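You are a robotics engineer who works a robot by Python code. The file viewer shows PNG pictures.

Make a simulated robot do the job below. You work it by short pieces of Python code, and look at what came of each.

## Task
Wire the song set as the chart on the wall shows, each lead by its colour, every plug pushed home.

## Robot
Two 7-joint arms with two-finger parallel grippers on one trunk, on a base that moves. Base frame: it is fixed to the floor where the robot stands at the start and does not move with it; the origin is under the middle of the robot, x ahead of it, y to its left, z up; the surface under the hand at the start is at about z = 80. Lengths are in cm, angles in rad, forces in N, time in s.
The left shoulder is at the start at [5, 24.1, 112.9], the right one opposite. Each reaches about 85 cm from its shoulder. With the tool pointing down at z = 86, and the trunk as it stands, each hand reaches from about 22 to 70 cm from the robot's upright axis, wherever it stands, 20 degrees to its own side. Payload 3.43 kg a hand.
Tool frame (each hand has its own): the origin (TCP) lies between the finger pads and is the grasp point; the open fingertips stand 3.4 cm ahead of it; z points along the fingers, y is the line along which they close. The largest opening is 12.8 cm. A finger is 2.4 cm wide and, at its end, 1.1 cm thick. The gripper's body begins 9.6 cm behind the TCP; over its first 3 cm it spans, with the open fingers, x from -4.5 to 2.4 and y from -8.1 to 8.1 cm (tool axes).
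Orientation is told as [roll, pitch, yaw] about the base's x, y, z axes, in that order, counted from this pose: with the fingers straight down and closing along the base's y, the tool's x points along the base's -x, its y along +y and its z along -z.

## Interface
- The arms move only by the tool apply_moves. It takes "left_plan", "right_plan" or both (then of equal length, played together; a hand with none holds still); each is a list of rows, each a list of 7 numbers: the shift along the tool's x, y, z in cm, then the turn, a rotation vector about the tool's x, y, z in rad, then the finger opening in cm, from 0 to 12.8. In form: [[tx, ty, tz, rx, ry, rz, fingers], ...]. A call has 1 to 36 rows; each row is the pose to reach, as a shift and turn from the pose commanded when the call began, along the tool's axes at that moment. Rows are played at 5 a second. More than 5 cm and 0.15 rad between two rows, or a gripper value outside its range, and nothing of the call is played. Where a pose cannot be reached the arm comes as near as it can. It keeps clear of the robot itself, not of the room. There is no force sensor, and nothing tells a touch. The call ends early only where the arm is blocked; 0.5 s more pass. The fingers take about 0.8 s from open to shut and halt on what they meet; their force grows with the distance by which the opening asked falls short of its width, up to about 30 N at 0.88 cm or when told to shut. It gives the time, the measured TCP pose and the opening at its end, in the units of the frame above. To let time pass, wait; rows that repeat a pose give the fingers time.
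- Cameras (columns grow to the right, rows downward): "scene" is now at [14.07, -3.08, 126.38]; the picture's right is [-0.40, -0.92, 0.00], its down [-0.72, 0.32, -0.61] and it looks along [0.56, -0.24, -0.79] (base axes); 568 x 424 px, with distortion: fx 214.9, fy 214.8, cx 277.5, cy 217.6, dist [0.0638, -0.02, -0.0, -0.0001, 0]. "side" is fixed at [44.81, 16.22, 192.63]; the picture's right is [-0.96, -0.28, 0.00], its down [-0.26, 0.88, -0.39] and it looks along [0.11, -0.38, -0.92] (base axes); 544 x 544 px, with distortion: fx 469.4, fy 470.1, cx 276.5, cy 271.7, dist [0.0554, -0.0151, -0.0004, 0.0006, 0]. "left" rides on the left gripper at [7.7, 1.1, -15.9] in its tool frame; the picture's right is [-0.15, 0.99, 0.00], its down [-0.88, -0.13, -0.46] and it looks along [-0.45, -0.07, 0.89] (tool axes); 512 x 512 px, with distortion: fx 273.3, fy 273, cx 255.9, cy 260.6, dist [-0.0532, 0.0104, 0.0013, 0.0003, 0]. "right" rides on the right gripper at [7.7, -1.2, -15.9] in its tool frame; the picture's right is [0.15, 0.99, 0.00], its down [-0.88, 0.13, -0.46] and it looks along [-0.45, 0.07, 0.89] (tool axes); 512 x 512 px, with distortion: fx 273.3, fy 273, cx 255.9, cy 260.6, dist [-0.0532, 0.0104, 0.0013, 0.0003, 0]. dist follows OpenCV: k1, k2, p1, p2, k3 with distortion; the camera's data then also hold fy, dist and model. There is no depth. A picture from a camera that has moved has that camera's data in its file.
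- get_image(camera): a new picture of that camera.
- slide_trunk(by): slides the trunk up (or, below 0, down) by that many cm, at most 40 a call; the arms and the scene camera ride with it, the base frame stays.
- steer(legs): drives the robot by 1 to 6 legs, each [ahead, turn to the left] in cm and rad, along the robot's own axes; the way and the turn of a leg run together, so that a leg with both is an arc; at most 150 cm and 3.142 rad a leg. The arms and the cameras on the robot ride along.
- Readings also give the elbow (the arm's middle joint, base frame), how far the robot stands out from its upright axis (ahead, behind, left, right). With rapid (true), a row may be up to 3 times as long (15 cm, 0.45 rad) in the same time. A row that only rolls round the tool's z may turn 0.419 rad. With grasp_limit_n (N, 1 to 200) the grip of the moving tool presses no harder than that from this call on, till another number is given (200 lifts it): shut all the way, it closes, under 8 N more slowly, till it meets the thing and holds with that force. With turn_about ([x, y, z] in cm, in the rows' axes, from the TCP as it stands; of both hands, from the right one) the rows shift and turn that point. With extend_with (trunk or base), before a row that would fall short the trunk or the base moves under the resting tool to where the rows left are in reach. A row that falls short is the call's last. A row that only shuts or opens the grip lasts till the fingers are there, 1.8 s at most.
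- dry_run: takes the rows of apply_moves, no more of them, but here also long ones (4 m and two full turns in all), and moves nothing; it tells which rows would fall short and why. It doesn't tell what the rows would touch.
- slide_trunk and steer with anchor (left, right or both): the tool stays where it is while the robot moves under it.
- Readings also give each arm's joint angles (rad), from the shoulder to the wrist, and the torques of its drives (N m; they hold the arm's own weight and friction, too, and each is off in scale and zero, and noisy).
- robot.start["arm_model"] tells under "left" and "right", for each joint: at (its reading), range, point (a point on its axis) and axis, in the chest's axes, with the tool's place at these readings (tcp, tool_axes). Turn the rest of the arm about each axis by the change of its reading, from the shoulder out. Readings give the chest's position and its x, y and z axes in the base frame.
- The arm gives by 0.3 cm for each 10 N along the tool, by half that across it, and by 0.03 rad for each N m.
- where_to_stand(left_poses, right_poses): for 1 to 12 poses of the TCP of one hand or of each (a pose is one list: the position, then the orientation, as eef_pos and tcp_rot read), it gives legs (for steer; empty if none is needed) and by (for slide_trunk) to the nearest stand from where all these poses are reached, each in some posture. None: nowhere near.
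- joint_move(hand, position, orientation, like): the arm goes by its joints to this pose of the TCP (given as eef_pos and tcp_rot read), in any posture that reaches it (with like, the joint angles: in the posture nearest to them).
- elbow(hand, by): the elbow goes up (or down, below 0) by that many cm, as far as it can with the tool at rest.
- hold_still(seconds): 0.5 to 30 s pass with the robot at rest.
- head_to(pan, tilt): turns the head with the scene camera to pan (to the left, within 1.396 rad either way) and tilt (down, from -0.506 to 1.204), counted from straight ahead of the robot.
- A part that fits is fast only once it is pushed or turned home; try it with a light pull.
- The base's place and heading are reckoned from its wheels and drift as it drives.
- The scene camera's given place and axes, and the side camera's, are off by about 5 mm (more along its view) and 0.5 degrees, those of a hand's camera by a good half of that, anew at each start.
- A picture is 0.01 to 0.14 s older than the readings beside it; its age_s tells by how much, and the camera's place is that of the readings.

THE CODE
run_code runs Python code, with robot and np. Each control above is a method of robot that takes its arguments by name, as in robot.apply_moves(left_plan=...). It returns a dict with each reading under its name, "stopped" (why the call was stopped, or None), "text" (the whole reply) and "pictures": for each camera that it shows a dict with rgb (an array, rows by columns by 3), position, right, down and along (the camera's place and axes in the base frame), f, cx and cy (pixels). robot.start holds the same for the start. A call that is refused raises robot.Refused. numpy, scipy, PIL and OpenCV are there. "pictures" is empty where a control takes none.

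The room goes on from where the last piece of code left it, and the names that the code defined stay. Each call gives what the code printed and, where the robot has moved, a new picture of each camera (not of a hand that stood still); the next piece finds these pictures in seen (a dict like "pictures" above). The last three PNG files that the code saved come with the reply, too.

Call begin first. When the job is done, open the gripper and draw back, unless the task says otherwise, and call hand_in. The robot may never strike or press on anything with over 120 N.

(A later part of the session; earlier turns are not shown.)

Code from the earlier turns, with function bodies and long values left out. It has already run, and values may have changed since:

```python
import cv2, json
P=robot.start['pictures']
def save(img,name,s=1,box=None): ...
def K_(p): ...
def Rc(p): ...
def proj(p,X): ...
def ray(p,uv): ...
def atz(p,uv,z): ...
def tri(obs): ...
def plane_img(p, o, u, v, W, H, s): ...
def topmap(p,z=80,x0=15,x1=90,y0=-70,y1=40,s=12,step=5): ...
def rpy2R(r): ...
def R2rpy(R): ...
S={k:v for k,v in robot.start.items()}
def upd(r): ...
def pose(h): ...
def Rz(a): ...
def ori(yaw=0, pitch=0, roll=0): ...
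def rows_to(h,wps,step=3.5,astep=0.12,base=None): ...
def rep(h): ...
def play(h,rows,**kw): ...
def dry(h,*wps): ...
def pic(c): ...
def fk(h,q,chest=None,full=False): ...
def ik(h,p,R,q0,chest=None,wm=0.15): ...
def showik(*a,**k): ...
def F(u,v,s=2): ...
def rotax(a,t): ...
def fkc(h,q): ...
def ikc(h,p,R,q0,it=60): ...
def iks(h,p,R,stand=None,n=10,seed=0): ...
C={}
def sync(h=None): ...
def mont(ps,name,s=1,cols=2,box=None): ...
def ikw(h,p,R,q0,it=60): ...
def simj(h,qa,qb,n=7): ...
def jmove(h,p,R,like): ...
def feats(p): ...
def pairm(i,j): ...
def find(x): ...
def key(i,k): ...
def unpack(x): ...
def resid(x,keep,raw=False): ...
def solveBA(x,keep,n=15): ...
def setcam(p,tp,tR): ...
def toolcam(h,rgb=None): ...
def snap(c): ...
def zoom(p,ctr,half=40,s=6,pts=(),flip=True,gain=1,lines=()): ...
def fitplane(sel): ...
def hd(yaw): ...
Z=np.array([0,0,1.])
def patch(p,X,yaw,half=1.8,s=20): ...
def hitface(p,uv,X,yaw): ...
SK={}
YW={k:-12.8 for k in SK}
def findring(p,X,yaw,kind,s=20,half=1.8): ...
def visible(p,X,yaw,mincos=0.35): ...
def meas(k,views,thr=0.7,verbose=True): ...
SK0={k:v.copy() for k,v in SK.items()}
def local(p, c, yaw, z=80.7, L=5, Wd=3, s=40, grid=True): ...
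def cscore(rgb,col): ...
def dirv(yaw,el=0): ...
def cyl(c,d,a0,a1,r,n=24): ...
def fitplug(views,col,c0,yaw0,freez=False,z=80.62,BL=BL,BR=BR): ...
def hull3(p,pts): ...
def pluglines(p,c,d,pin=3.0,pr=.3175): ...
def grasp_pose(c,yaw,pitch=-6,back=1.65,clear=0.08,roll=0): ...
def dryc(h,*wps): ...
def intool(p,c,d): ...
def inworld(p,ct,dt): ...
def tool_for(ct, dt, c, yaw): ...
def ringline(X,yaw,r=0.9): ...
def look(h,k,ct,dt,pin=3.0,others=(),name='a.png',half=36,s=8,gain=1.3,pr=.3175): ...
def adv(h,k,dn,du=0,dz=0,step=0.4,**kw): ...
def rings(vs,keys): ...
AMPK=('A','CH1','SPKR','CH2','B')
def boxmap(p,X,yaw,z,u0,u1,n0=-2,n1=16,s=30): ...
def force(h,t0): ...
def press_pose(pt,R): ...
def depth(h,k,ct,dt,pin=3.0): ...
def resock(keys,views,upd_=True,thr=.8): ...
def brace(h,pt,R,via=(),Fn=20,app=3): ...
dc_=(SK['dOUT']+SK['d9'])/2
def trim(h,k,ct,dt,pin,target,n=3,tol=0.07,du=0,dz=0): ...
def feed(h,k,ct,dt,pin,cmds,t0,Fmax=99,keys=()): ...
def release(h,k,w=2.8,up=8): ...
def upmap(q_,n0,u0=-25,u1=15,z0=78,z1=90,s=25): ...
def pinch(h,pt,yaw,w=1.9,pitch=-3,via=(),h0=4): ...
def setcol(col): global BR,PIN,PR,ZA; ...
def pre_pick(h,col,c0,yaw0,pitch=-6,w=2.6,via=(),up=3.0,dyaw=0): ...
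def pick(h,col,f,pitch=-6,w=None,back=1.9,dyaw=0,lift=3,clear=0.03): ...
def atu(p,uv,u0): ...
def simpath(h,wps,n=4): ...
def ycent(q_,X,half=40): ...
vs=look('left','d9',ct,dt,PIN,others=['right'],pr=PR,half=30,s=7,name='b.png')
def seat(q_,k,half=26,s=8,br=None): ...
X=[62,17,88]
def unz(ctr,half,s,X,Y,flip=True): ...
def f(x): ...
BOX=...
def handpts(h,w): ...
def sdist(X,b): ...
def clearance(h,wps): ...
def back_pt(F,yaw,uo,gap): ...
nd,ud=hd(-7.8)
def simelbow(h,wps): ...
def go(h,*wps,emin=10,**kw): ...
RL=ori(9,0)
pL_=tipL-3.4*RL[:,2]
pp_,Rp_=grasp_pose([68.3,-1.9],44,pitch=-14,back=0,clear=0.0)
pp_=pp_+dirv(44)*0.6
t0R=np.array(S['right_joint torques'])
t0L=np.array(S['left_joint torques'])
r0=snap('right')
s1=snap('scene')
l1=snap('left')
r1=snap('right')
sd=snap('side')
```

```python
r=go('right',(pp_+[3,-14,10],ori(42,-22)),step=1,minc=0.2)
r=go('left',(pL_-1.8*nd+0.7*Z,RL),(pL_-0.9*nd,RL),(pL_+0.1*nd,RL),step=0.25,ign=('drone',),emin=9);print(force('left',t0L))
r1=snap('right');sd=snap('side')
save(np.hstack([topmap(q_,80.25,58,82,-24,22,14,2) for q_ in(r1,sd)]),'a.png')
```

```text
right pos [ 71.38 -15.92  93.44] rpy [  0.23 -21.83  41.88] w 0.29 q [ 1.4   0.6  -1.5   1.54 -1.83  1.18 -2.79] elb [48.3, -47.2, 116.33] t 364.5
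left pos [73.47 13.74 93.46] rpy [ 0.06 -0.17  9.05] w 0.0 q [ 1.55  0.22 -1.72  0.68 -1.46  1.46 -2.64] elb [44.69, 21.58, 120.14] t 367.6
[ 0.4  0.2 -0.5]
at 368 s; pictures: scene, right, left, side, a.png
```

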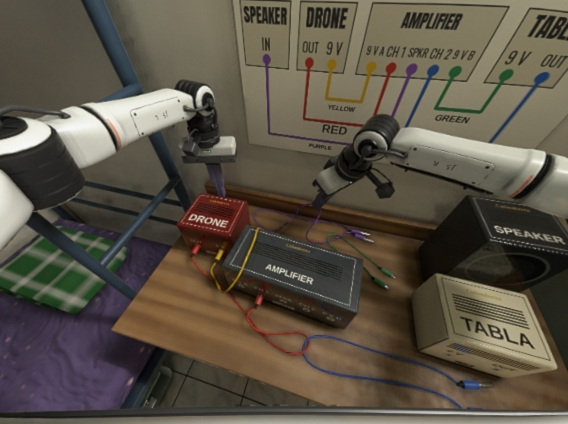

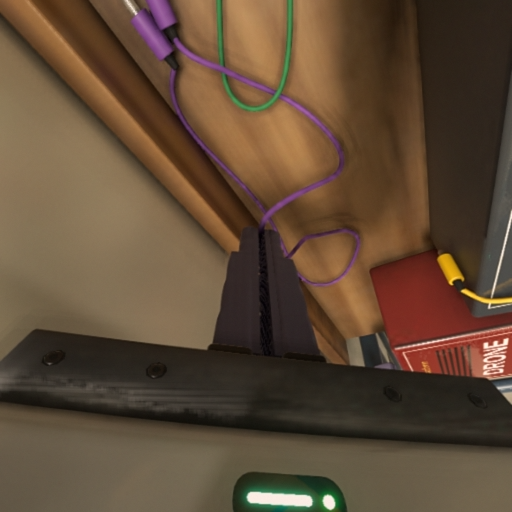

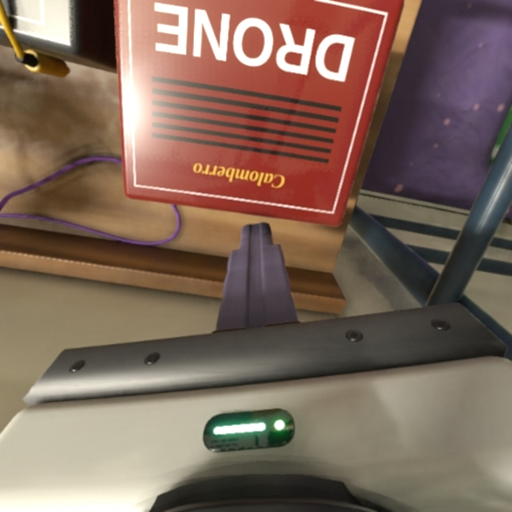

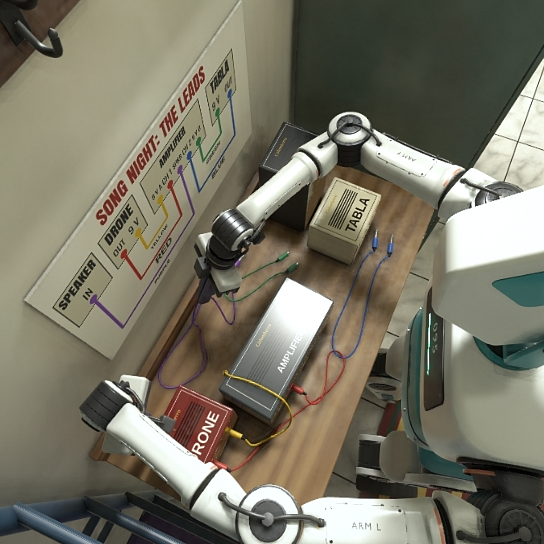

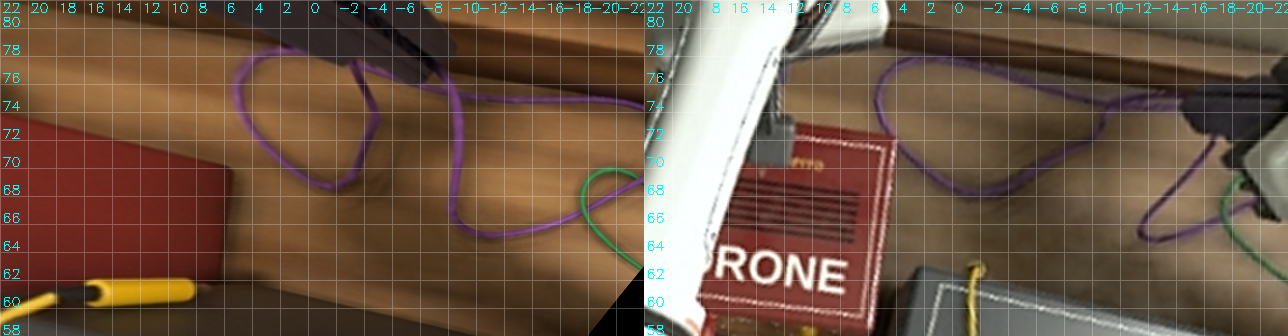

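```python
a=np.r_[BOX['drone'][0],0]+(13+1.2+0.6)*nd-3*ud+Z*86.4;Ra_=ori(-3,0);b=a-3.0*nd+1.3*ud
r=go('left',(a+Z*7,Ra_),(a,Ra_),step=2,minc=0.2,emin=9)
r=go('left',(b,Ra_),step=0.3,ign=('drone',),emin=9)
r=go('left',(b+0.8*nd,Ra_),(b+0.8*nd+Z*13,Ra_),step=2,ign=('drone',),emin=9)
r=go('left',([69,6,102],ori(10,-5),10),emin=9);l2=snap('left');sd=snap('side')
save(np.hstack([boxmap(q_,dc_,-10,92.1,-12,10,-3,19,18) for q_ in(l2,sd,P['side'])]),'a.png')
```

```text
left pos [72.22  8.91 86.26] rpy [ 0.11  0.23 -2.98] w 0.0 q [ 1.43  0.12 -1.74  0.66 -1.51  1.35 -2.77] elb [45.02, 18.98, 116.39] t 369.5
left pos [69.76 10.4  86.48] rpy [ 0.11  0.11 -3.04] w 0.0 q [ 1.46  0.28 -1.76  0.94 -1.53  1.33 -2.66] elb [43.82, 24.0, 117.26] t 372.2
left pos [70.21 10.43 99.35] rpy [ 0.11 -0.06 -3.04] w 0.0 q [ 1.66  0.3  -1.69  0.98 -1.45  1.55 -2.64] elb [43.47, 24.52, 123.56] t 374.3
left pos [ 69.13   6.01 101.88] rpy [ 0.11 -5.21  9.97] w 10.01 q [ 1.72  0.3  -1.7   1.16 -1.48  1.5  -2.23] elb [43.65, 23.99, 125.64] t 375.7
at 376 s; pictures: scene, left, side, a.png
```

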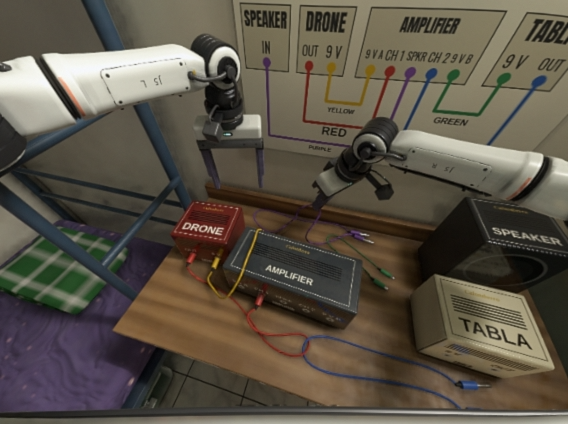

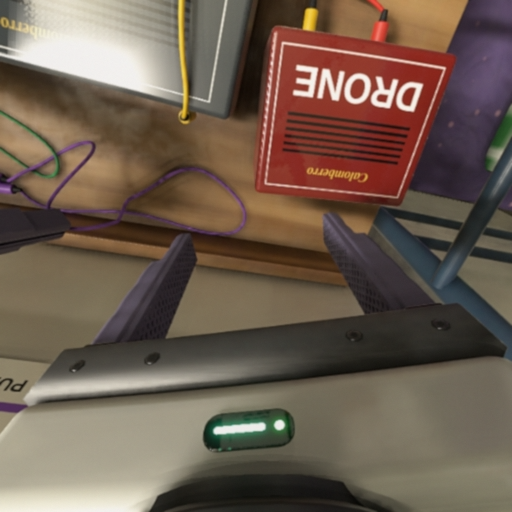

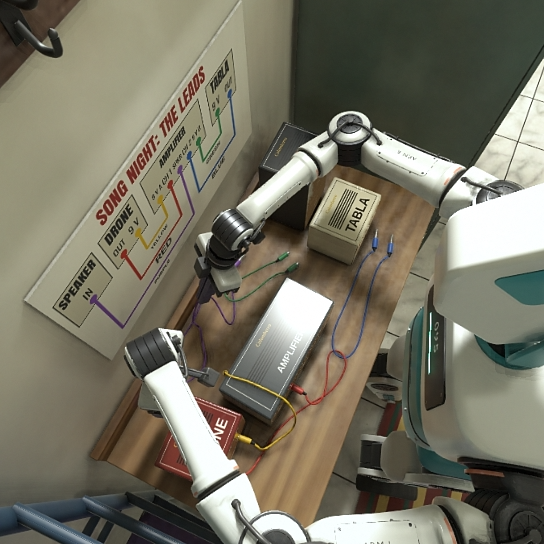

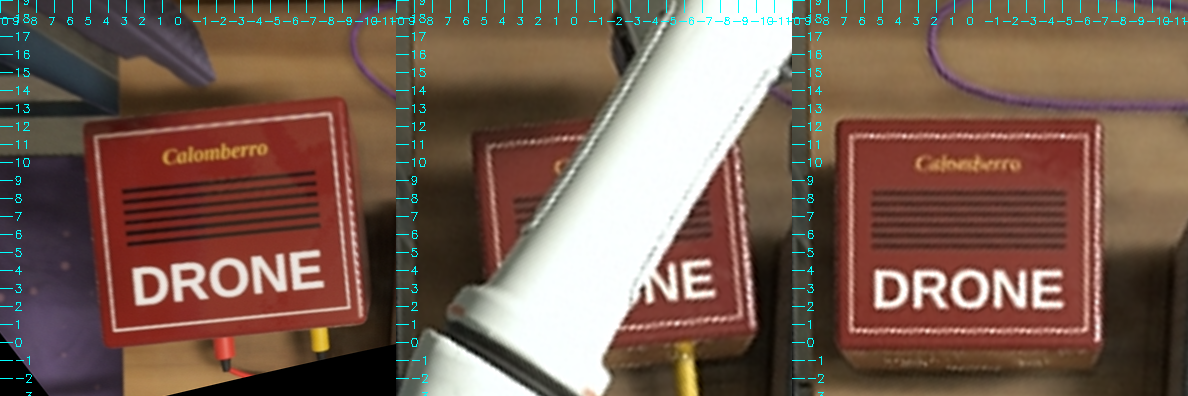

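```python
BOX['drone']=[np.array([55.73,14.16]),-4.5,14.8,13,80,92.05]
r=go('left',([68,9,104],ori(10,-5),10),emin=8.8)
r=go('right',([69,-10,88],ori(42,-16)),([67.5,-7,84.3],ori(42,-14)),step=1.2,minc=0.3)
r=go('right',(None,None,2.0),check=False,quiet=True)
r=go('right',(C['right'][0]+[0,-1,5],None),([64,-14,102],ori(20,-10)),([58,-26,105],ori(-10,-5),10),step=2.5,minc=0.3)
l2=snap('left');r1=snap('right')
save(topmap(r1,80.3,48,82,-42,10,18,2),'a.png')
```

```text
left pos [ 68.08   9.13 104.09] rpy [ 0.11 -5.21  9.85] w 10.01 q [ 1.76  0.4  -1.68  1.24 -1.47  1.53 -2.25] elb [42.02, 26.95, 126.81] t 376.5
right pos [67.56 -6.94 84.18] rpy [  0.4  -14.32  42.  ] w 0.29 q [ 1.28  0.27 -1.6   1.3  -1.92  1.17 -2.67] elb [49.74, -37.63, 112.85] t 379.6
right pos [ 57.89 -25.89 105.04] rpy [ 0.11 -4.87 -9.85] w 10.02 q [ 1.61  0.83 -1.39  1.96 -1.55  1.74 -1.72] elb [45.24, -52.86, 122.67] t 384.6
at 385 s; pictures: scene, right, left, side, a.png
```

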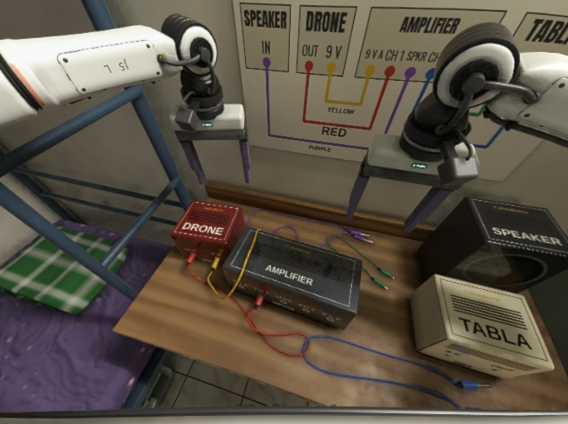

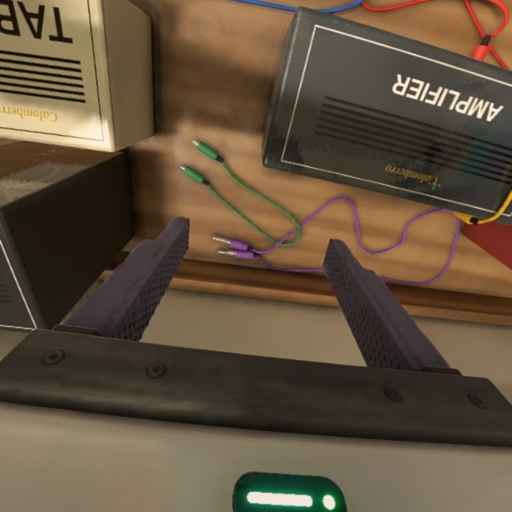

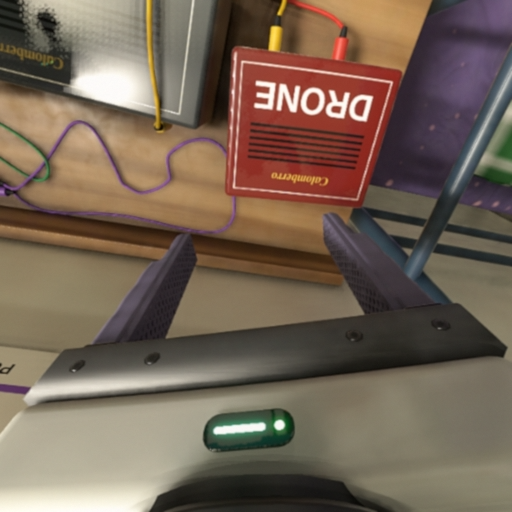

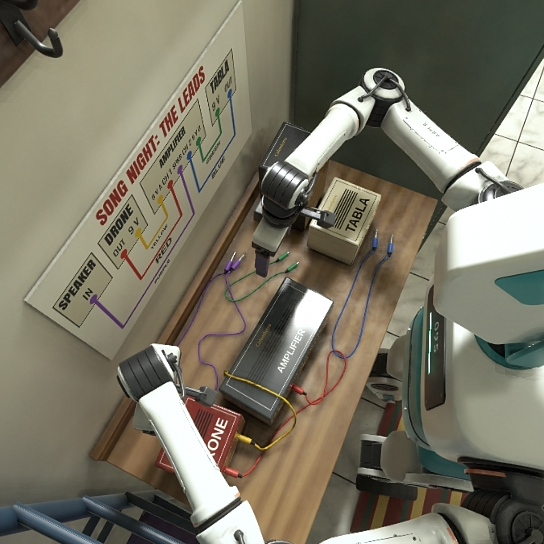

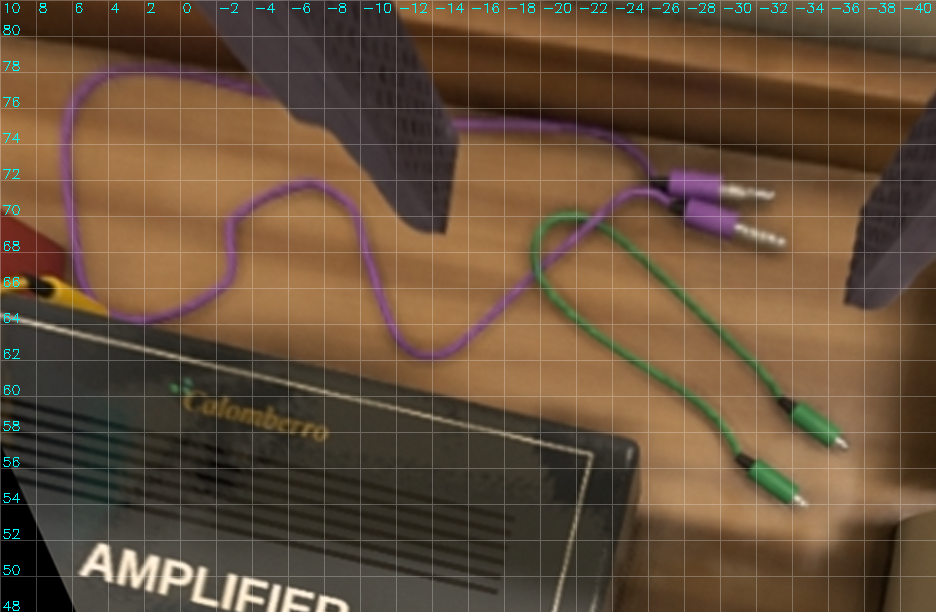

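```python
import functools
_go3=go
def go(h,*wps,**kw): kw.setdefault('emin',8.8);return _go3(h,*wps,**kw)
r=go('left',([66,2,103],ori(0,-5),5),([59,0,100],ori(-3,-5)));l1=snap('left');r1=snap('right');s1=snap('scene')
def ridge(q_,col,X0,X1,n=41):
    P3=np.linspace(X0,X1,n);uv=proj(q_,P3).astype(np.float32);sc=cscore(q_['rgb'],col)
    return cv2.remap(sc,uv[None,:,0],uv[None,:,1],cv2.INTER_LINEAR)[0]
def cable3d(views,col,x,yr,zr):
    ys=np.arange(*yr,.1);zs=np.arange(*zr,.1);Yg,Zg=np.meshgrid(ys,zs);P3=np.stack([np.full(Yg.size,x),Yg.ravel(),Zg.ravel()],1);s=1
    for q_ in views:
        uv=proj(q_,P3).astype(np.float32).reshape(Yg.shape+(2,));s=s*cv2.remap(cv2.GaussianBlur(cscore(q_['rgb'],col),(0,0),1.0),uv[...,0],uv[...,1],cv2.INTER_LINEAR)
    w=s**3;return np.round([x,(w*Yg).sum()/w.sum(),(w*Zg).sum()/w.sum(),s.max()],2)
np.seterr(over='ignore')
for x_ in(53,55,57,59,60.5): print(cable3d([l1,r1,s1],'yellow',x_,(-4,6),(90,97)))
save(zoom(l1,(256,220),110,3),'a.png')
```

```text
left pos [59.12  0.22 99.82] rpy [ 0.11 -4.98 -3.15] w 4.95 q [ 1.71  0.38 -1.69  1.65 -1.53  1.46 -2.05] elb [42.31, 26.53, 125.65] t 386.3
[53.   0.2 90.   0. ]
[55.    0.45 90.57  0.04]
[57.    0.45 90.78  0.05]
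[59.    0.31 92.22  0.56]
[60.5  -0.03 91.91  0.36]
at 386 s; pictures: scene, left, side, a.png
```

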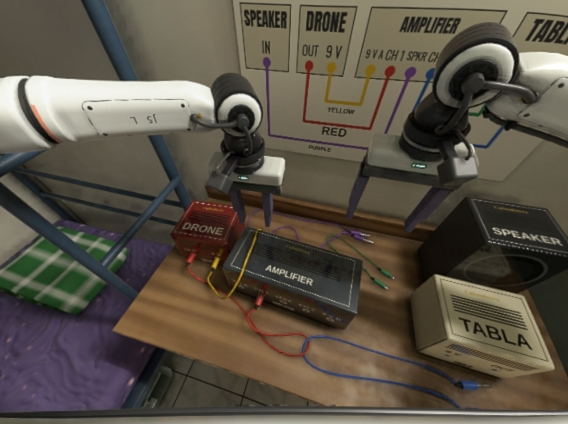

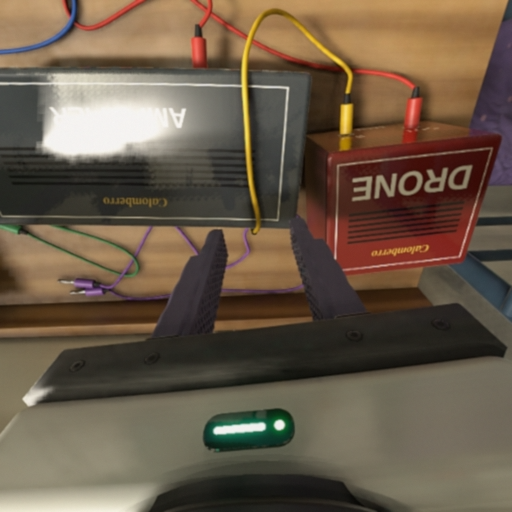

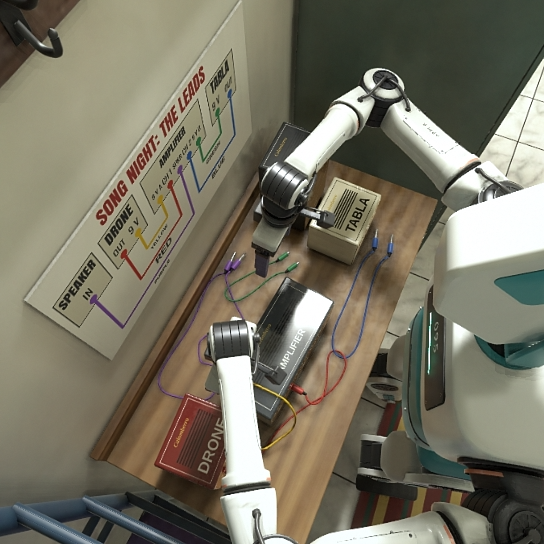

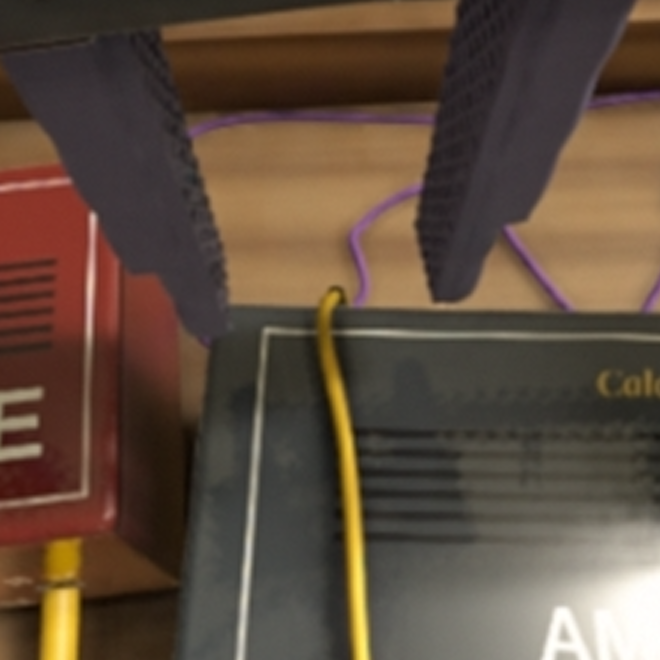

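```python
r=go('left',([58.6,0.3,97],ori(-3,-2),3),([58.6,0.3,95.15],ori(-3,-2)),step=1,ign=('amp',))
r=go('left',(None,None,0),check=False,hold=1)
r=go('left',([59.3,0.3,98],None),([59.5,0.3,104],None),step=1.2,ign=('amp',))
W=[([50,-2,105],ori(5,-2)),([41,2,104],ori(25,-2)),([39,12,98],ori(50,-2))]
E=simelbow('left',W);print(np.round(sdist(E[:,0],BOX['ladder']),1),np.round(sdist(E[:,0],BOX['bunk']),1))
r=go('left',*W,step=1.5);s1=snap('scene');sd=snap('side')
X=[42,14,88];save(np.hstack([zoom(q_,proj(q_,X)[0],60,4,flip=False,gain=1.2) for q_ in(s1,sd)]),'a.png')
```

```text
left pos [58.6   0.27 95.  ] rpy [ 0.   -2.12 -2.92] w 2.98 q [ 1.62  0.36 -1.74  1.61 -1.56  1.4  -2.07] elb [43.13, 26.01, 123.39] t 387.9
left pos [58.6   0.28 95.03] rpy [ 0.   -2.18 -2.98] w 0.27 q [ 1.62  0.36 -1.74  1.61 -1.56  1.4  -2.07] elb [43.13, 26.01, 123.39] t 388.9
left pos [ 59.44   0.34 103.95] rpy [ 0.   -2.12 -3.09] w 0.27 q [ 1.75  0.36 -1.64  1.56 -1.43  1.55 -2.12] elb [42.73, 26.07, 127.06] t 391.3
[ 9.6  9.4  9.4  9.4  9.1  9.   9.2  9.6 10.8 12.9 15.4 18.2] [13.  12.5 12.2 11.9 10.8  9.8  8.9  8.1  7.2  7.1  7.7  8.7]
ELBOW left bunk 7.1 [ 35.  36. 127.]
Traceback (most recent call last):
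  File "code99", line 7, in <module>
    r=go('left',*W,step=1.5);s1=snap('scene');sd=snap('side')
  File "code98", line 4, in go
    def go(h,*wps,**kw): kw.setdefault('emin',8.8);return _go3(h,*wps,**kw)
                                                          ~~~~^^^^^^^^^^^^^
  File "code88", line 16, in go
    if d<emin: print('ELBOW',h,k,round(d,1),np.round(E[sdist(E[:,0],BOX[k]).argmin(),0]));raise RuntimeError('elbow')
                                                                                          ^^^^^^^^^^^^^^^^^^^^^^^^^^^
RuntimeError: elbow
at 391 s; pictures: scene, left, side
```

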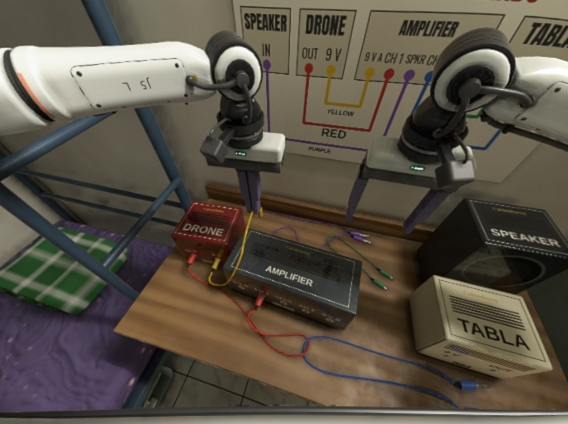

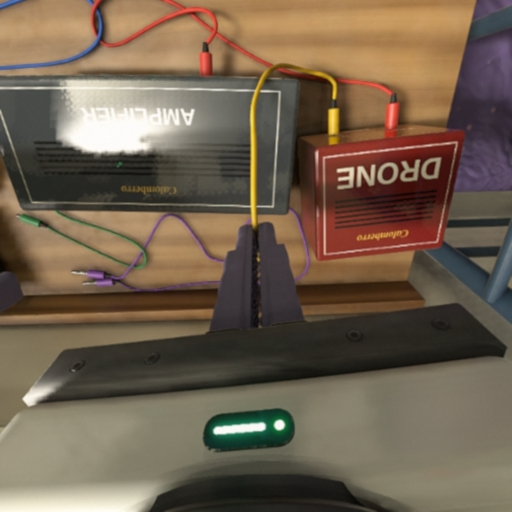

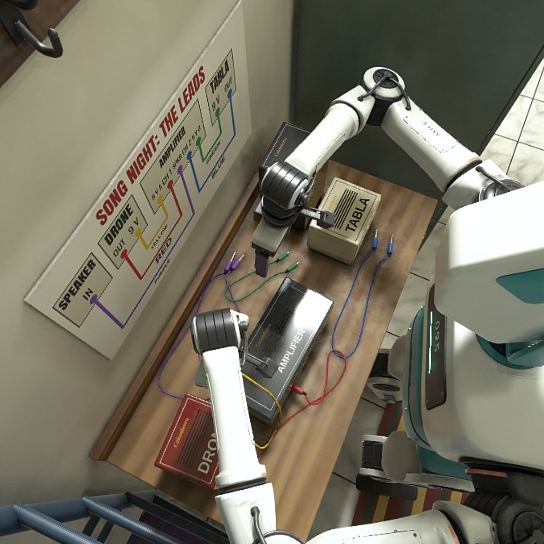

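```python
r=upd(robot.steer(legs=[[-6,0]],anchor='left'));r=upd(robot.elbow(hand='left',by=-5));sync();rep('left');rep('right');print(S['robot x, y, heading'])
W=[([50,-1,104],ori(5,-2)),([41,3,102],ori(25,-2)),([39,12,95],ori(50,-2))]
E=simelbow('left',W);print(np.round(sdist(E[:,0],BOX['ladder']),1),np.round(sdist(E[:,0],BOX['bunk']),1))
r=go('left',*W,step=1.5);s1=snap('scene');sd=snap('side')
X=[42,14,86];save(np.hstack([zoom(q_,proj(q_,X)[0],60,4,flip=False,gain=1.2) for q_ in(s1,sd)]),'a.png')
```

```text
left pos [ 59.53   0.28 104.05] rpy [ 0.   -2.12 -3.09] w 0.27 q [ 1.57  0.24 -1.37  1.25 -1.67  1.74 -2.31] elb [38.35, 21.82, 121.98] t 394.9
right pos [ 52.   -26.57 104.92] rpy [ 0.   -4.87 -9.74] w 10.02 q [ 1.61  0.83 -1.4   1.96 -1.55  1.73 -1.72] elb [39.32, -53.63, 122.94] t 394.9
[6.87, -11.7, 0.116]
[14.8 14.4 14.1 13.9 13.6 13.7 14.  14.6 16.1 18.1 20.3 22.8] [19.5 19.  18.6 18.3 17.7 17.2 16.8 16.5 16.6 16.9 17.2 17.5]
left pos [38.75 12.01 94.9 ] rpy [-0.23 -2.29 50.19] w 0.27 q [ 1.32  0.93 -1.44  2.26 -1.76  1.63 -1.07] elb [25.58, 38.7, 117.65] t 400.1
at 400 s; pictures: scene, right, left, side, a.png
```

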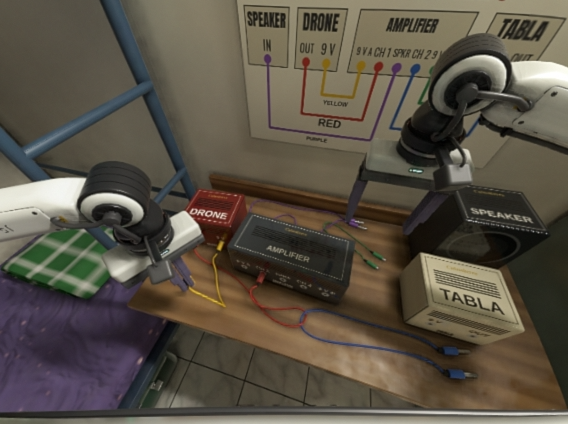

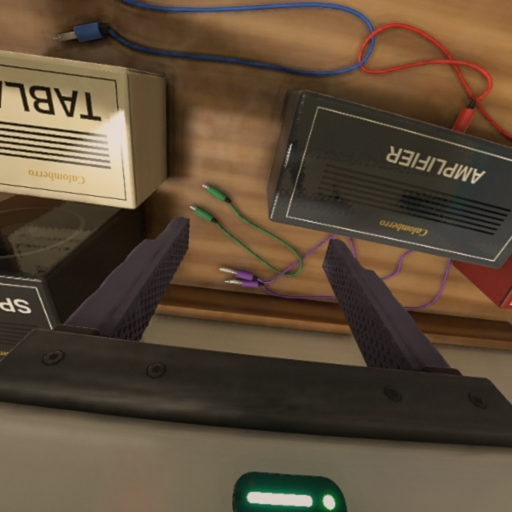

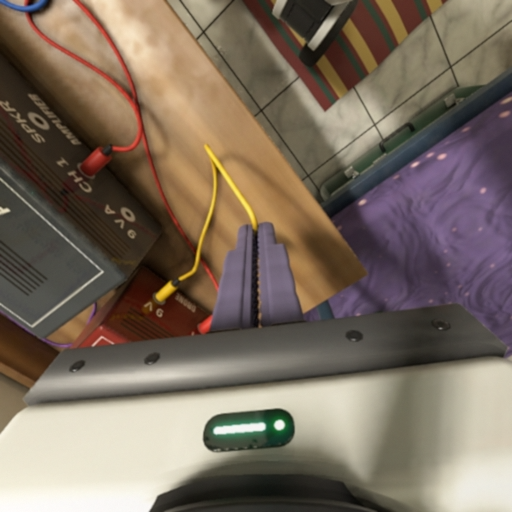

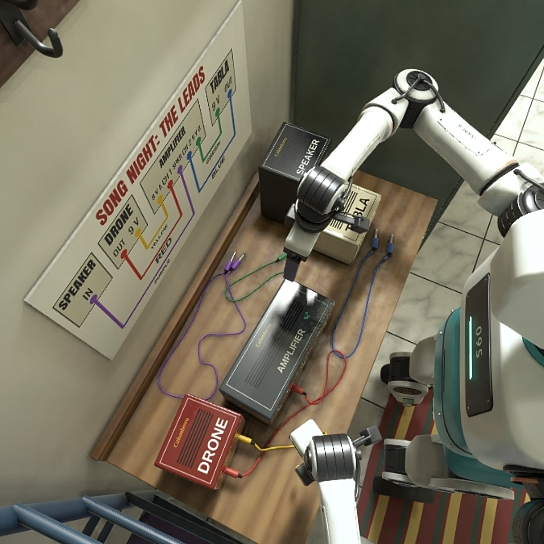

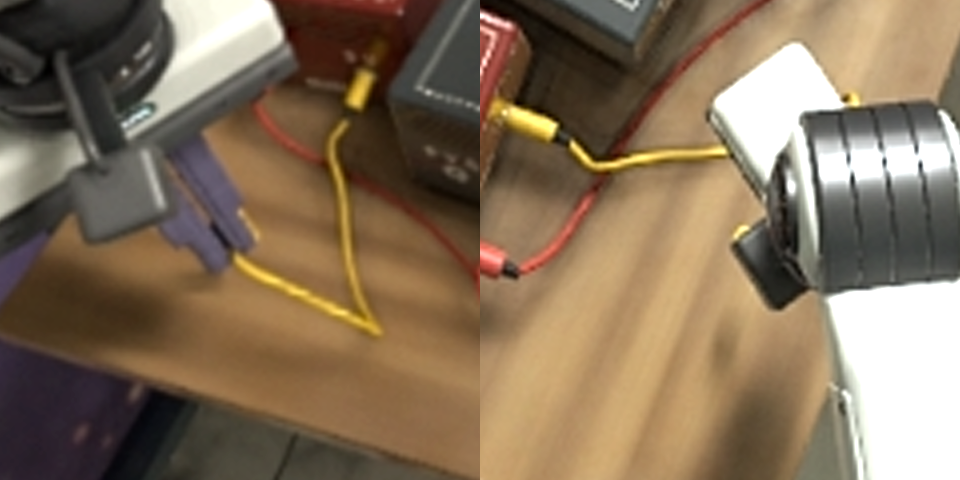

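```python
R_=ori(55,-2)
r=go('left',([42,18,91],R_),([41,16.5,88.5],R_),([39.5,14.3,85.5],R_),([38.6,12.8,83.9],R_),step=0.8)
r=go('left',(None,None,2.5),check=False,quiet=True)
r=go('left',([38.6,12.8,90],R_),([41,16.5,90],R_,4),step=2)
r=upd(robot.hold_still(seconds=1));l1=snap('left');save(topmap(l1,80.5,32,56,2,28,20,2),'a.png')
```

```text
left pos [38.68 12.89 83.74] rpy [ 0.   -1.95 54.89] w 0.27 q [ 1.09  0.92 -1.56  2.13 -2.05  1.43 -1.04] elb [24.05, 38.35, 112.91] t 407.6
left pos [41.   16.59 90.02] rpy [-0.29 -1.89 55.12] w 3.99 q [ 1.2   1.02 -1.46  2.13 -1.87  1.51 -1.19] elb [22.26, 40.1, 116.06] t 410.7
at 412 s; pictures: scene, left, side, a.png
```

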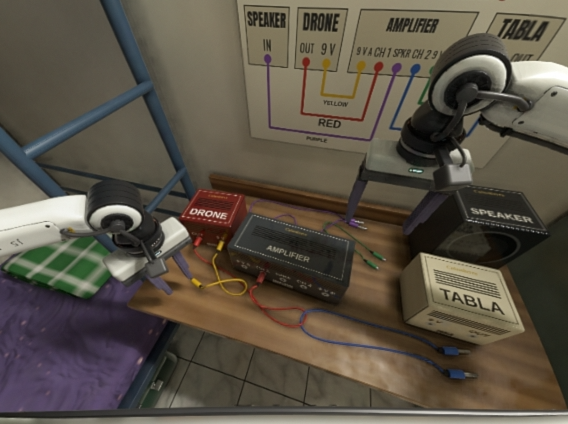

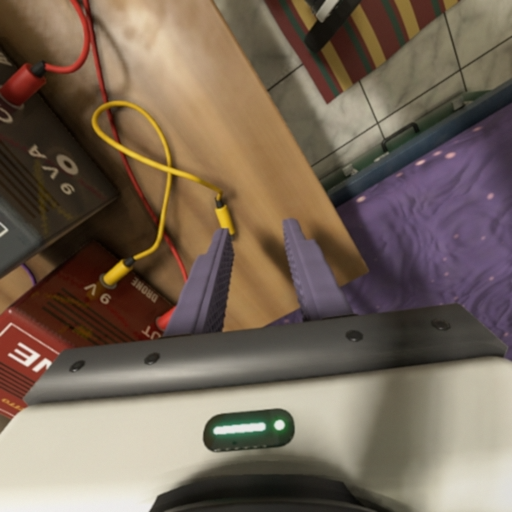

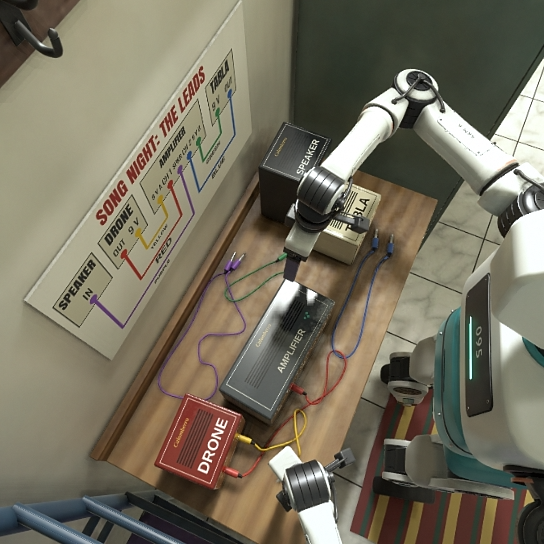

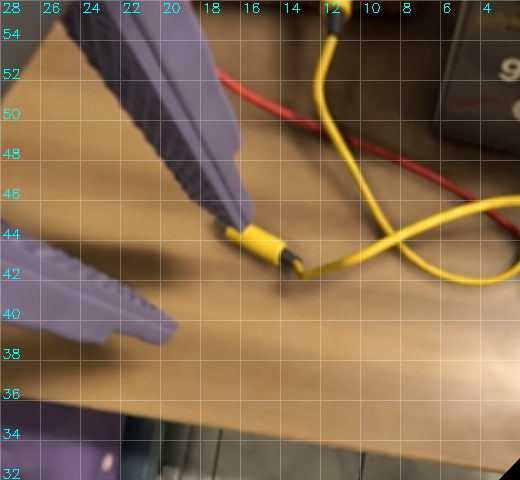

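```python
f,p=pre_pick('left','yellow',[44.4,16.3],60,w=3.0)
f2=fitplug([p,l1],'yellow',f[0],f[1],True,BR=.55);print(f2)
ct,dt=pick('left','yellow',f,back=1.85,clear=0.0)
```

```text
fit (array([44.5473, 16.5807, 80.63  ]), np.float64(62.070895266738546), np.float64(0.185), 1)
(array([44.3326, 16.3742, 81.1736]), np.float64(63.483617316172094), np.float64(0.147), 2)
left pos [43.56 14.75 86.31] rpy [ 0.06 -5.96 62.05] w 1.08 q [ 1.16  0.87 -1.52  2.01 -2.01  1.51 -1.01] elb [25.78, 37.33, 114.12] t 416.7
in hand [-1.8669 -0.1736  3.1606] [-0.9945  0.0014  0.1047] tcp z -0.00877113424627396
at 417 s; pictures: scene, left, side, a.png
```

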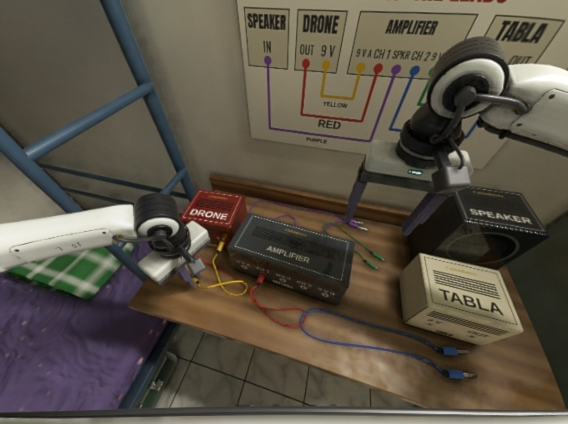

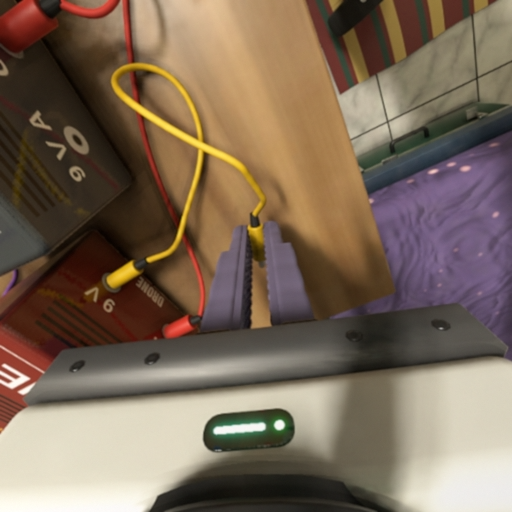

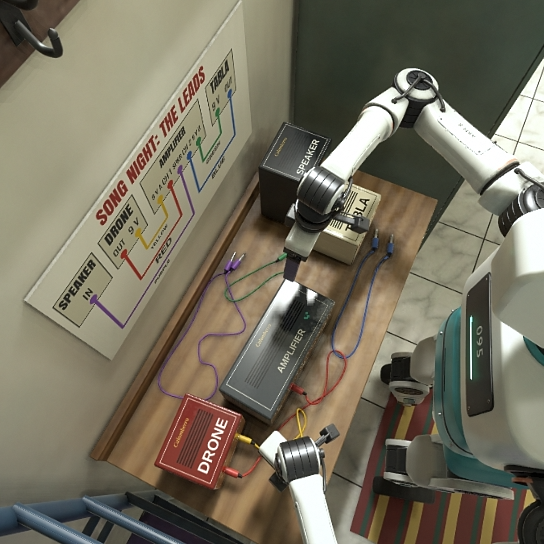

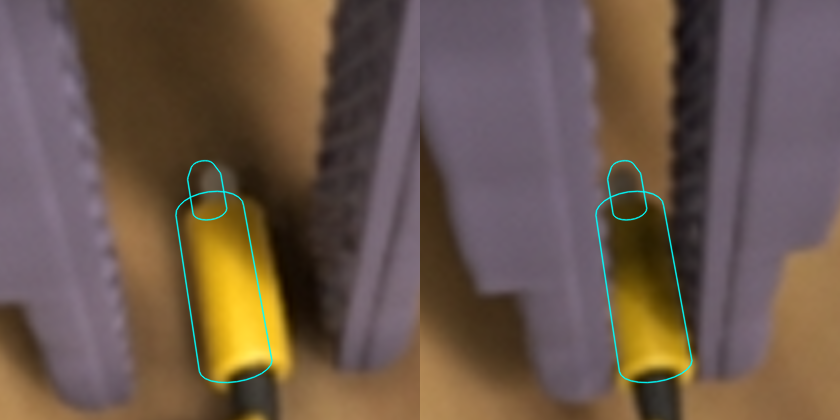

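```python
n_,u_=hd(-13.3)
for k in AMPK: SK[k]=SK0[k]+0.08*n_
pi_,Ri_=tool_for(ct,dt,SK['A']-(PIN+2.0)*n_,YW['A'])
r=go('left',([41,13,90],ori(40,-6)),([39,5,90],ori(0,-6)),(pi_+[0,0,1.5]-1.5*n_,Ri_),(pi_,Ri_),step=1.5)
r=go('right',([42,-24,102],ori(15,-15),9),([38,-13,96],ori(45,-25)),([38,-10,91],ori(52,-30)))
vs=look('left','A',ct,dt,PIN,others=['right'],pr=PR,half=34,s=8);resock(['A','SPKR','CH2','B'],vs,False)
```

```text
left pos [43.37  3.88 86.9 ] rpy [  0.11  -6.07 -13.01] w 1.08 q [ 1.28  0.64 -1.65  2.04 -1.99  1.41 -2.04] elb [31.21, 32.68, 114.45] t 420.2
CLEARANCE right {'amp': 0.6}
Traceback (most recent call last):
  File "code103", line 6, in <module>
    r=go('right',([42,-24,102],ori(15,-15),9),([38,-13,96],ori(45,-25)),([38,-10,91],ori(52,-30)))
  File "code98", line 4, in go
    def go(h,*wps,**kw): kw.setdefault('emin',8.8);return _go3(h,*wps,**kw)
                                                          ~~~~^^^^^^^^^^^^^
  File "code88", line 17, in go
    r=_go2(h,*wps,**kw)
  File "code80", line 34, in go
    if cl: print('CLEARANCE',h,cl);raise RuntimeError('clearance')
                                   ^^^^^^^^^^^^^^^^^^^^^^^^^^^^^^^
RuntimeError: clearance
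at 420 s; pictures: scene, left, side
```

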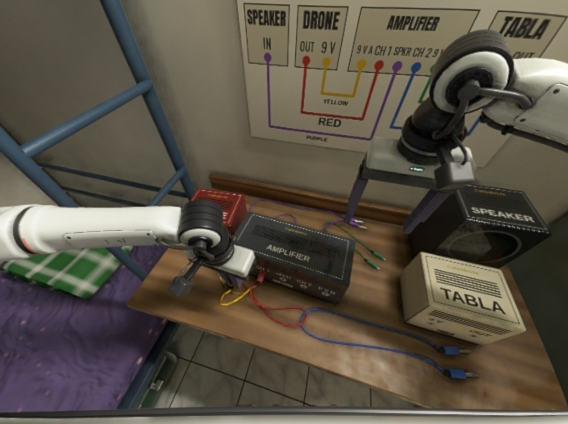

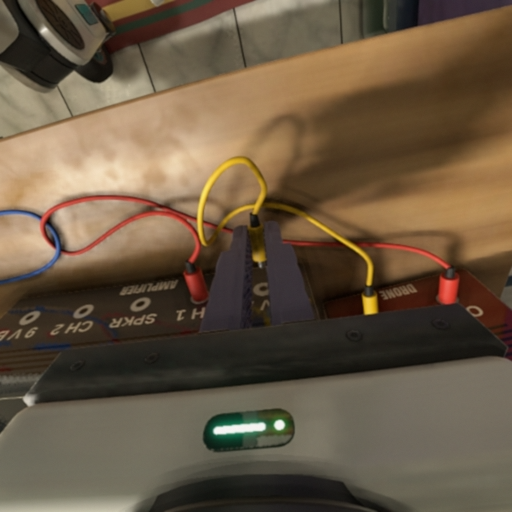

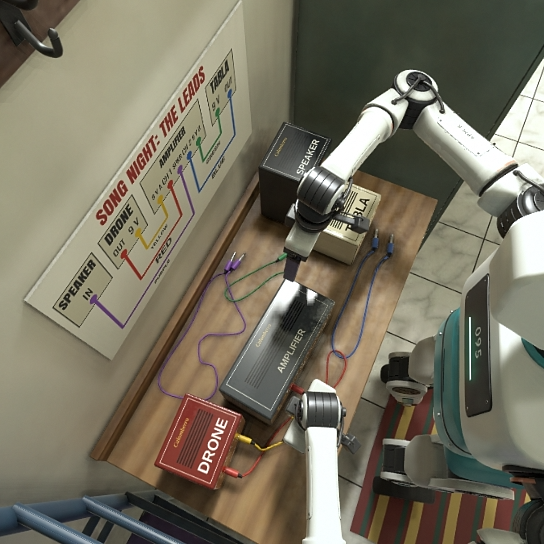

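```python
r=go('right',([42,-24,102],ori(15,-15),8),([37,-13,97],ori(45,-25)),([37,-10,91.5],ori(52,-30)))
vs=look('left','A',ct,dt,PIN,others=['right'],pr=PR,half=34,s=8);resock(['A','SPKR','CH2','B'],vs,False)
```

```text
DRY: right hand would fall short: row 3, 4, 5 (row 3: joint 4 at its end (1 is at the shoulder); short by 3.2 cm and 0.14 rad; another posture of the arm reaches the last pose; with extend_with the robot looks for a place from which the rows are in reach)
Traceback (most recent call last):
  File "code104", line 2, in <module>
    r=go('right',([42,-24,102],ori(15,-15),8),([37,-13,97],ori(45,-25)),([37,-10,91.5],ori(52,-30)))
  File "code98", line 4, in go
    def go(h,*wps,**kw): kw.setdefault('emin',8.8);return _go3(h,*wps,**kw)
                                                          ~~~~^^^^^^^^^^^^^
  File "code88", line 17, in go
    r=_go2(h,*wps,**kw)
  File "code80", line 36, in go
    if r is None: raise RuntimeError('out of reach')
                  ^^^^^^^^^^^^^^^^^^^^^^^^^^^^^^^^^^
RuntimeError: out of reach
at 420 s; pictures: scene, side
```

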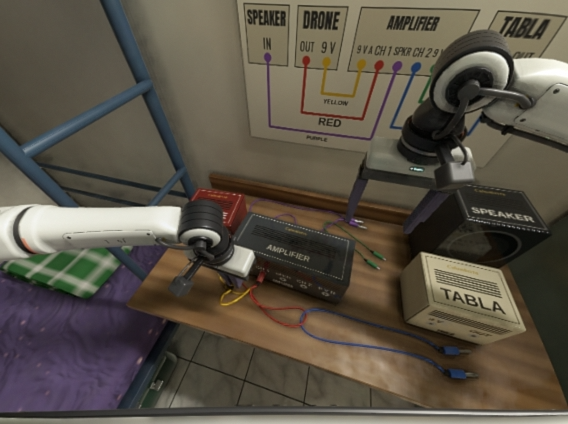

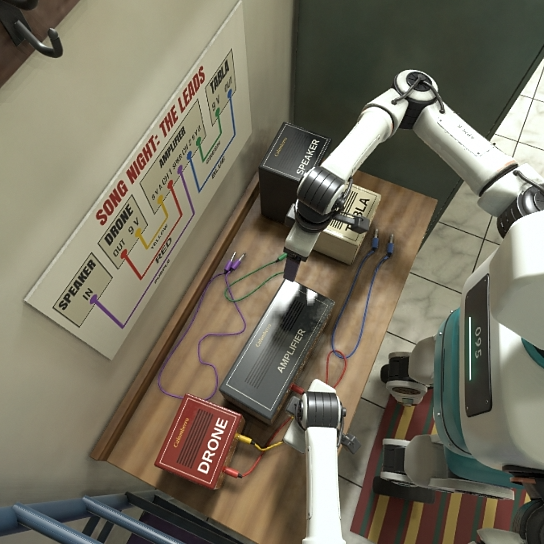

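```python
r=go('right',([43,-22,102],ori(15,-10),7),([39.5,-11,97],ori(50,-16)),([39,-9.5,89.5],ori(58,-18)))
vs=look('left','A',ct,dt,PIN,others=['right'],pr=PR,half=34,s=8);resock(['A','SPKR','CH2','B'],vs,False)
```

```text
right pos [39.17 -9.33 89.48] rpy [  0.06 -17.76  57.75] w 7.05 q [ 1.31  0.48 -1.71  2.23 -2.17  1.32 -2.22] elb [42.97, -44.33, 114.43] t 423.3
tip-socket n,u,z [-2.06  0.15 -0.05] axis u,z deg [0.4 0.1]
   left B dn,du [ 0.05 -0.17] 0.94
   right A dn,du [0.1  0.21] 0.81
   right CH2 dn,du [0.07 0.08] 0.94
   right B dn,du [0.07 0.06] 0.95
at 423 s; pictures: scene, right, side, a.png
```

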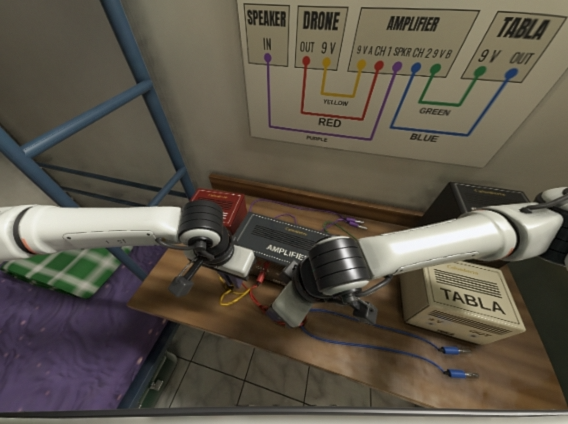

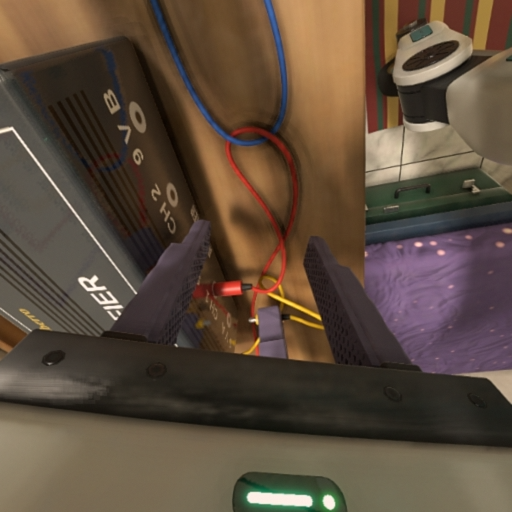

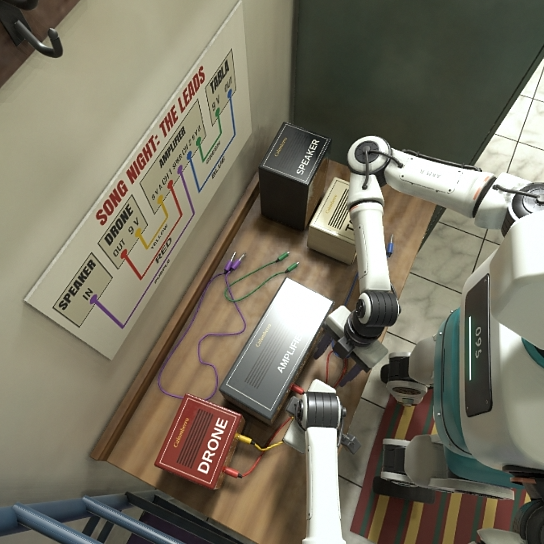

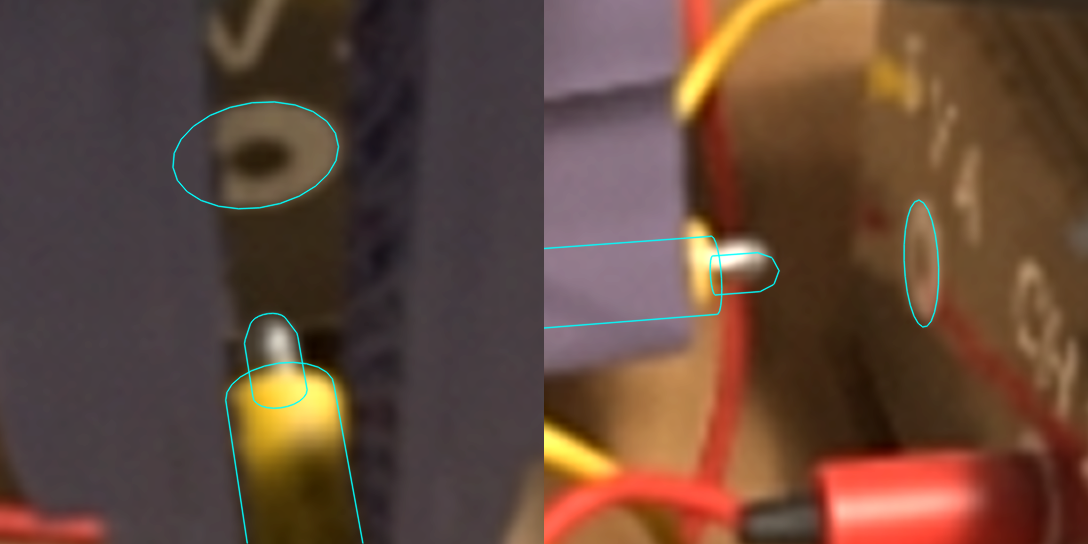

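```python
import inspect
rep('left'); rep('right')
print(BOX); print(SK); print(YW)
```

```text
left pos [43.36  3.9  86.92] rpy [  0.11  -6.07 -13.01] w 1.08 q [ 1.28  0.64 -1.65  2.04 -1.99  1.41 -2.04] elb [31.44, 32.62, 114.64] t 423.3
right pos [39.17 -9.33 89.48] rpy [  0.06 -17.76  57.75] w 7.05 q [ 1.31  0.48 -1.71  2.23 -2.17  1.32 -2.22] elb [42.97, -44.33, 114.43] t 423.3
{'amp': [array([45.7697, -8.1523]), -13.3, 29.6, 13, 80, 91.55], 'tabla': [array([ 38.685 , -45.5708]), -9.4, 15.7, 13, 80, 92.1], 'drone': [array([55.73, 14.16]), -4.5, 14.8, 13, 80, 92.05], 'spk': [array([ 54.3, -50.9]), -7.5, 15.4, 13.2, 80, 102.6], 'wall': [array([ 78.4225, -12.4209]), -9, 400, 20, 0, 250], 'rail': [array([ 74.8662, -24.0072]), -9, 95, 2, 80, 86], 'cab': [array([   8.2865, -120.2771]), -9, 100, 60, 0, 250], 'ladder': [array([48.2096, 35.9004]), -9, 3.5, 40, 0, 250], 'bunk': [array([-84.6897, 104.5354]), -9, 92, 180, 134, 160]}
{'A': array([48.3744,  2.5993, 84.0276]), 'CH1': array([47.1037, -2.7748, 84.0309]), 'SPKR': array([45.8476, -8.1707, 84.0002]), 'B': array([ 43.2874, -18.911 ,  84.0293]), 'CH2': array([ 44.5699, -13.5414,  84.0201]), 'dOUT': array([56.6537, 20.7746, 84.0853]), 'd9': array([55.4441, 13.8707, 84.07  ]), 't9': array([ 39.3271, -41.6711,  84.4225]), 'tOUT': array([ 38.0429, -49.4705,  84.4354])}
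{'A': -13.3, 'CH1': -13.3, 'SPKR': -13.3, 'B': -13.3, 'CH2': -13.3, 'dOUT': -10, 'd9': -10, 't9': -9.4, 'tOUT': -9.4}
at 423 s; pictures: none, as the robot has not moved
```

```python
ct=np.array([-1.75,0,3.0]); sync()
print(C['left'][0],C['right'][0])
p=trim('left','A',ct,dt,PIN,-0.8)
vs=look('left','A',ct,dt,PIN,others=['right'],pr=PR)
```

```text
[43.36  3.9  86.92] [39.17 -9.33 89.48]
trim [-0.73 -0.09  0.04] -0.8
tip-socket n,u,z [-0.73 -0.09  0.04] axis u,z deg [0.4 0.2]
at 426 s; pictures: scene, left, side, a.png
```

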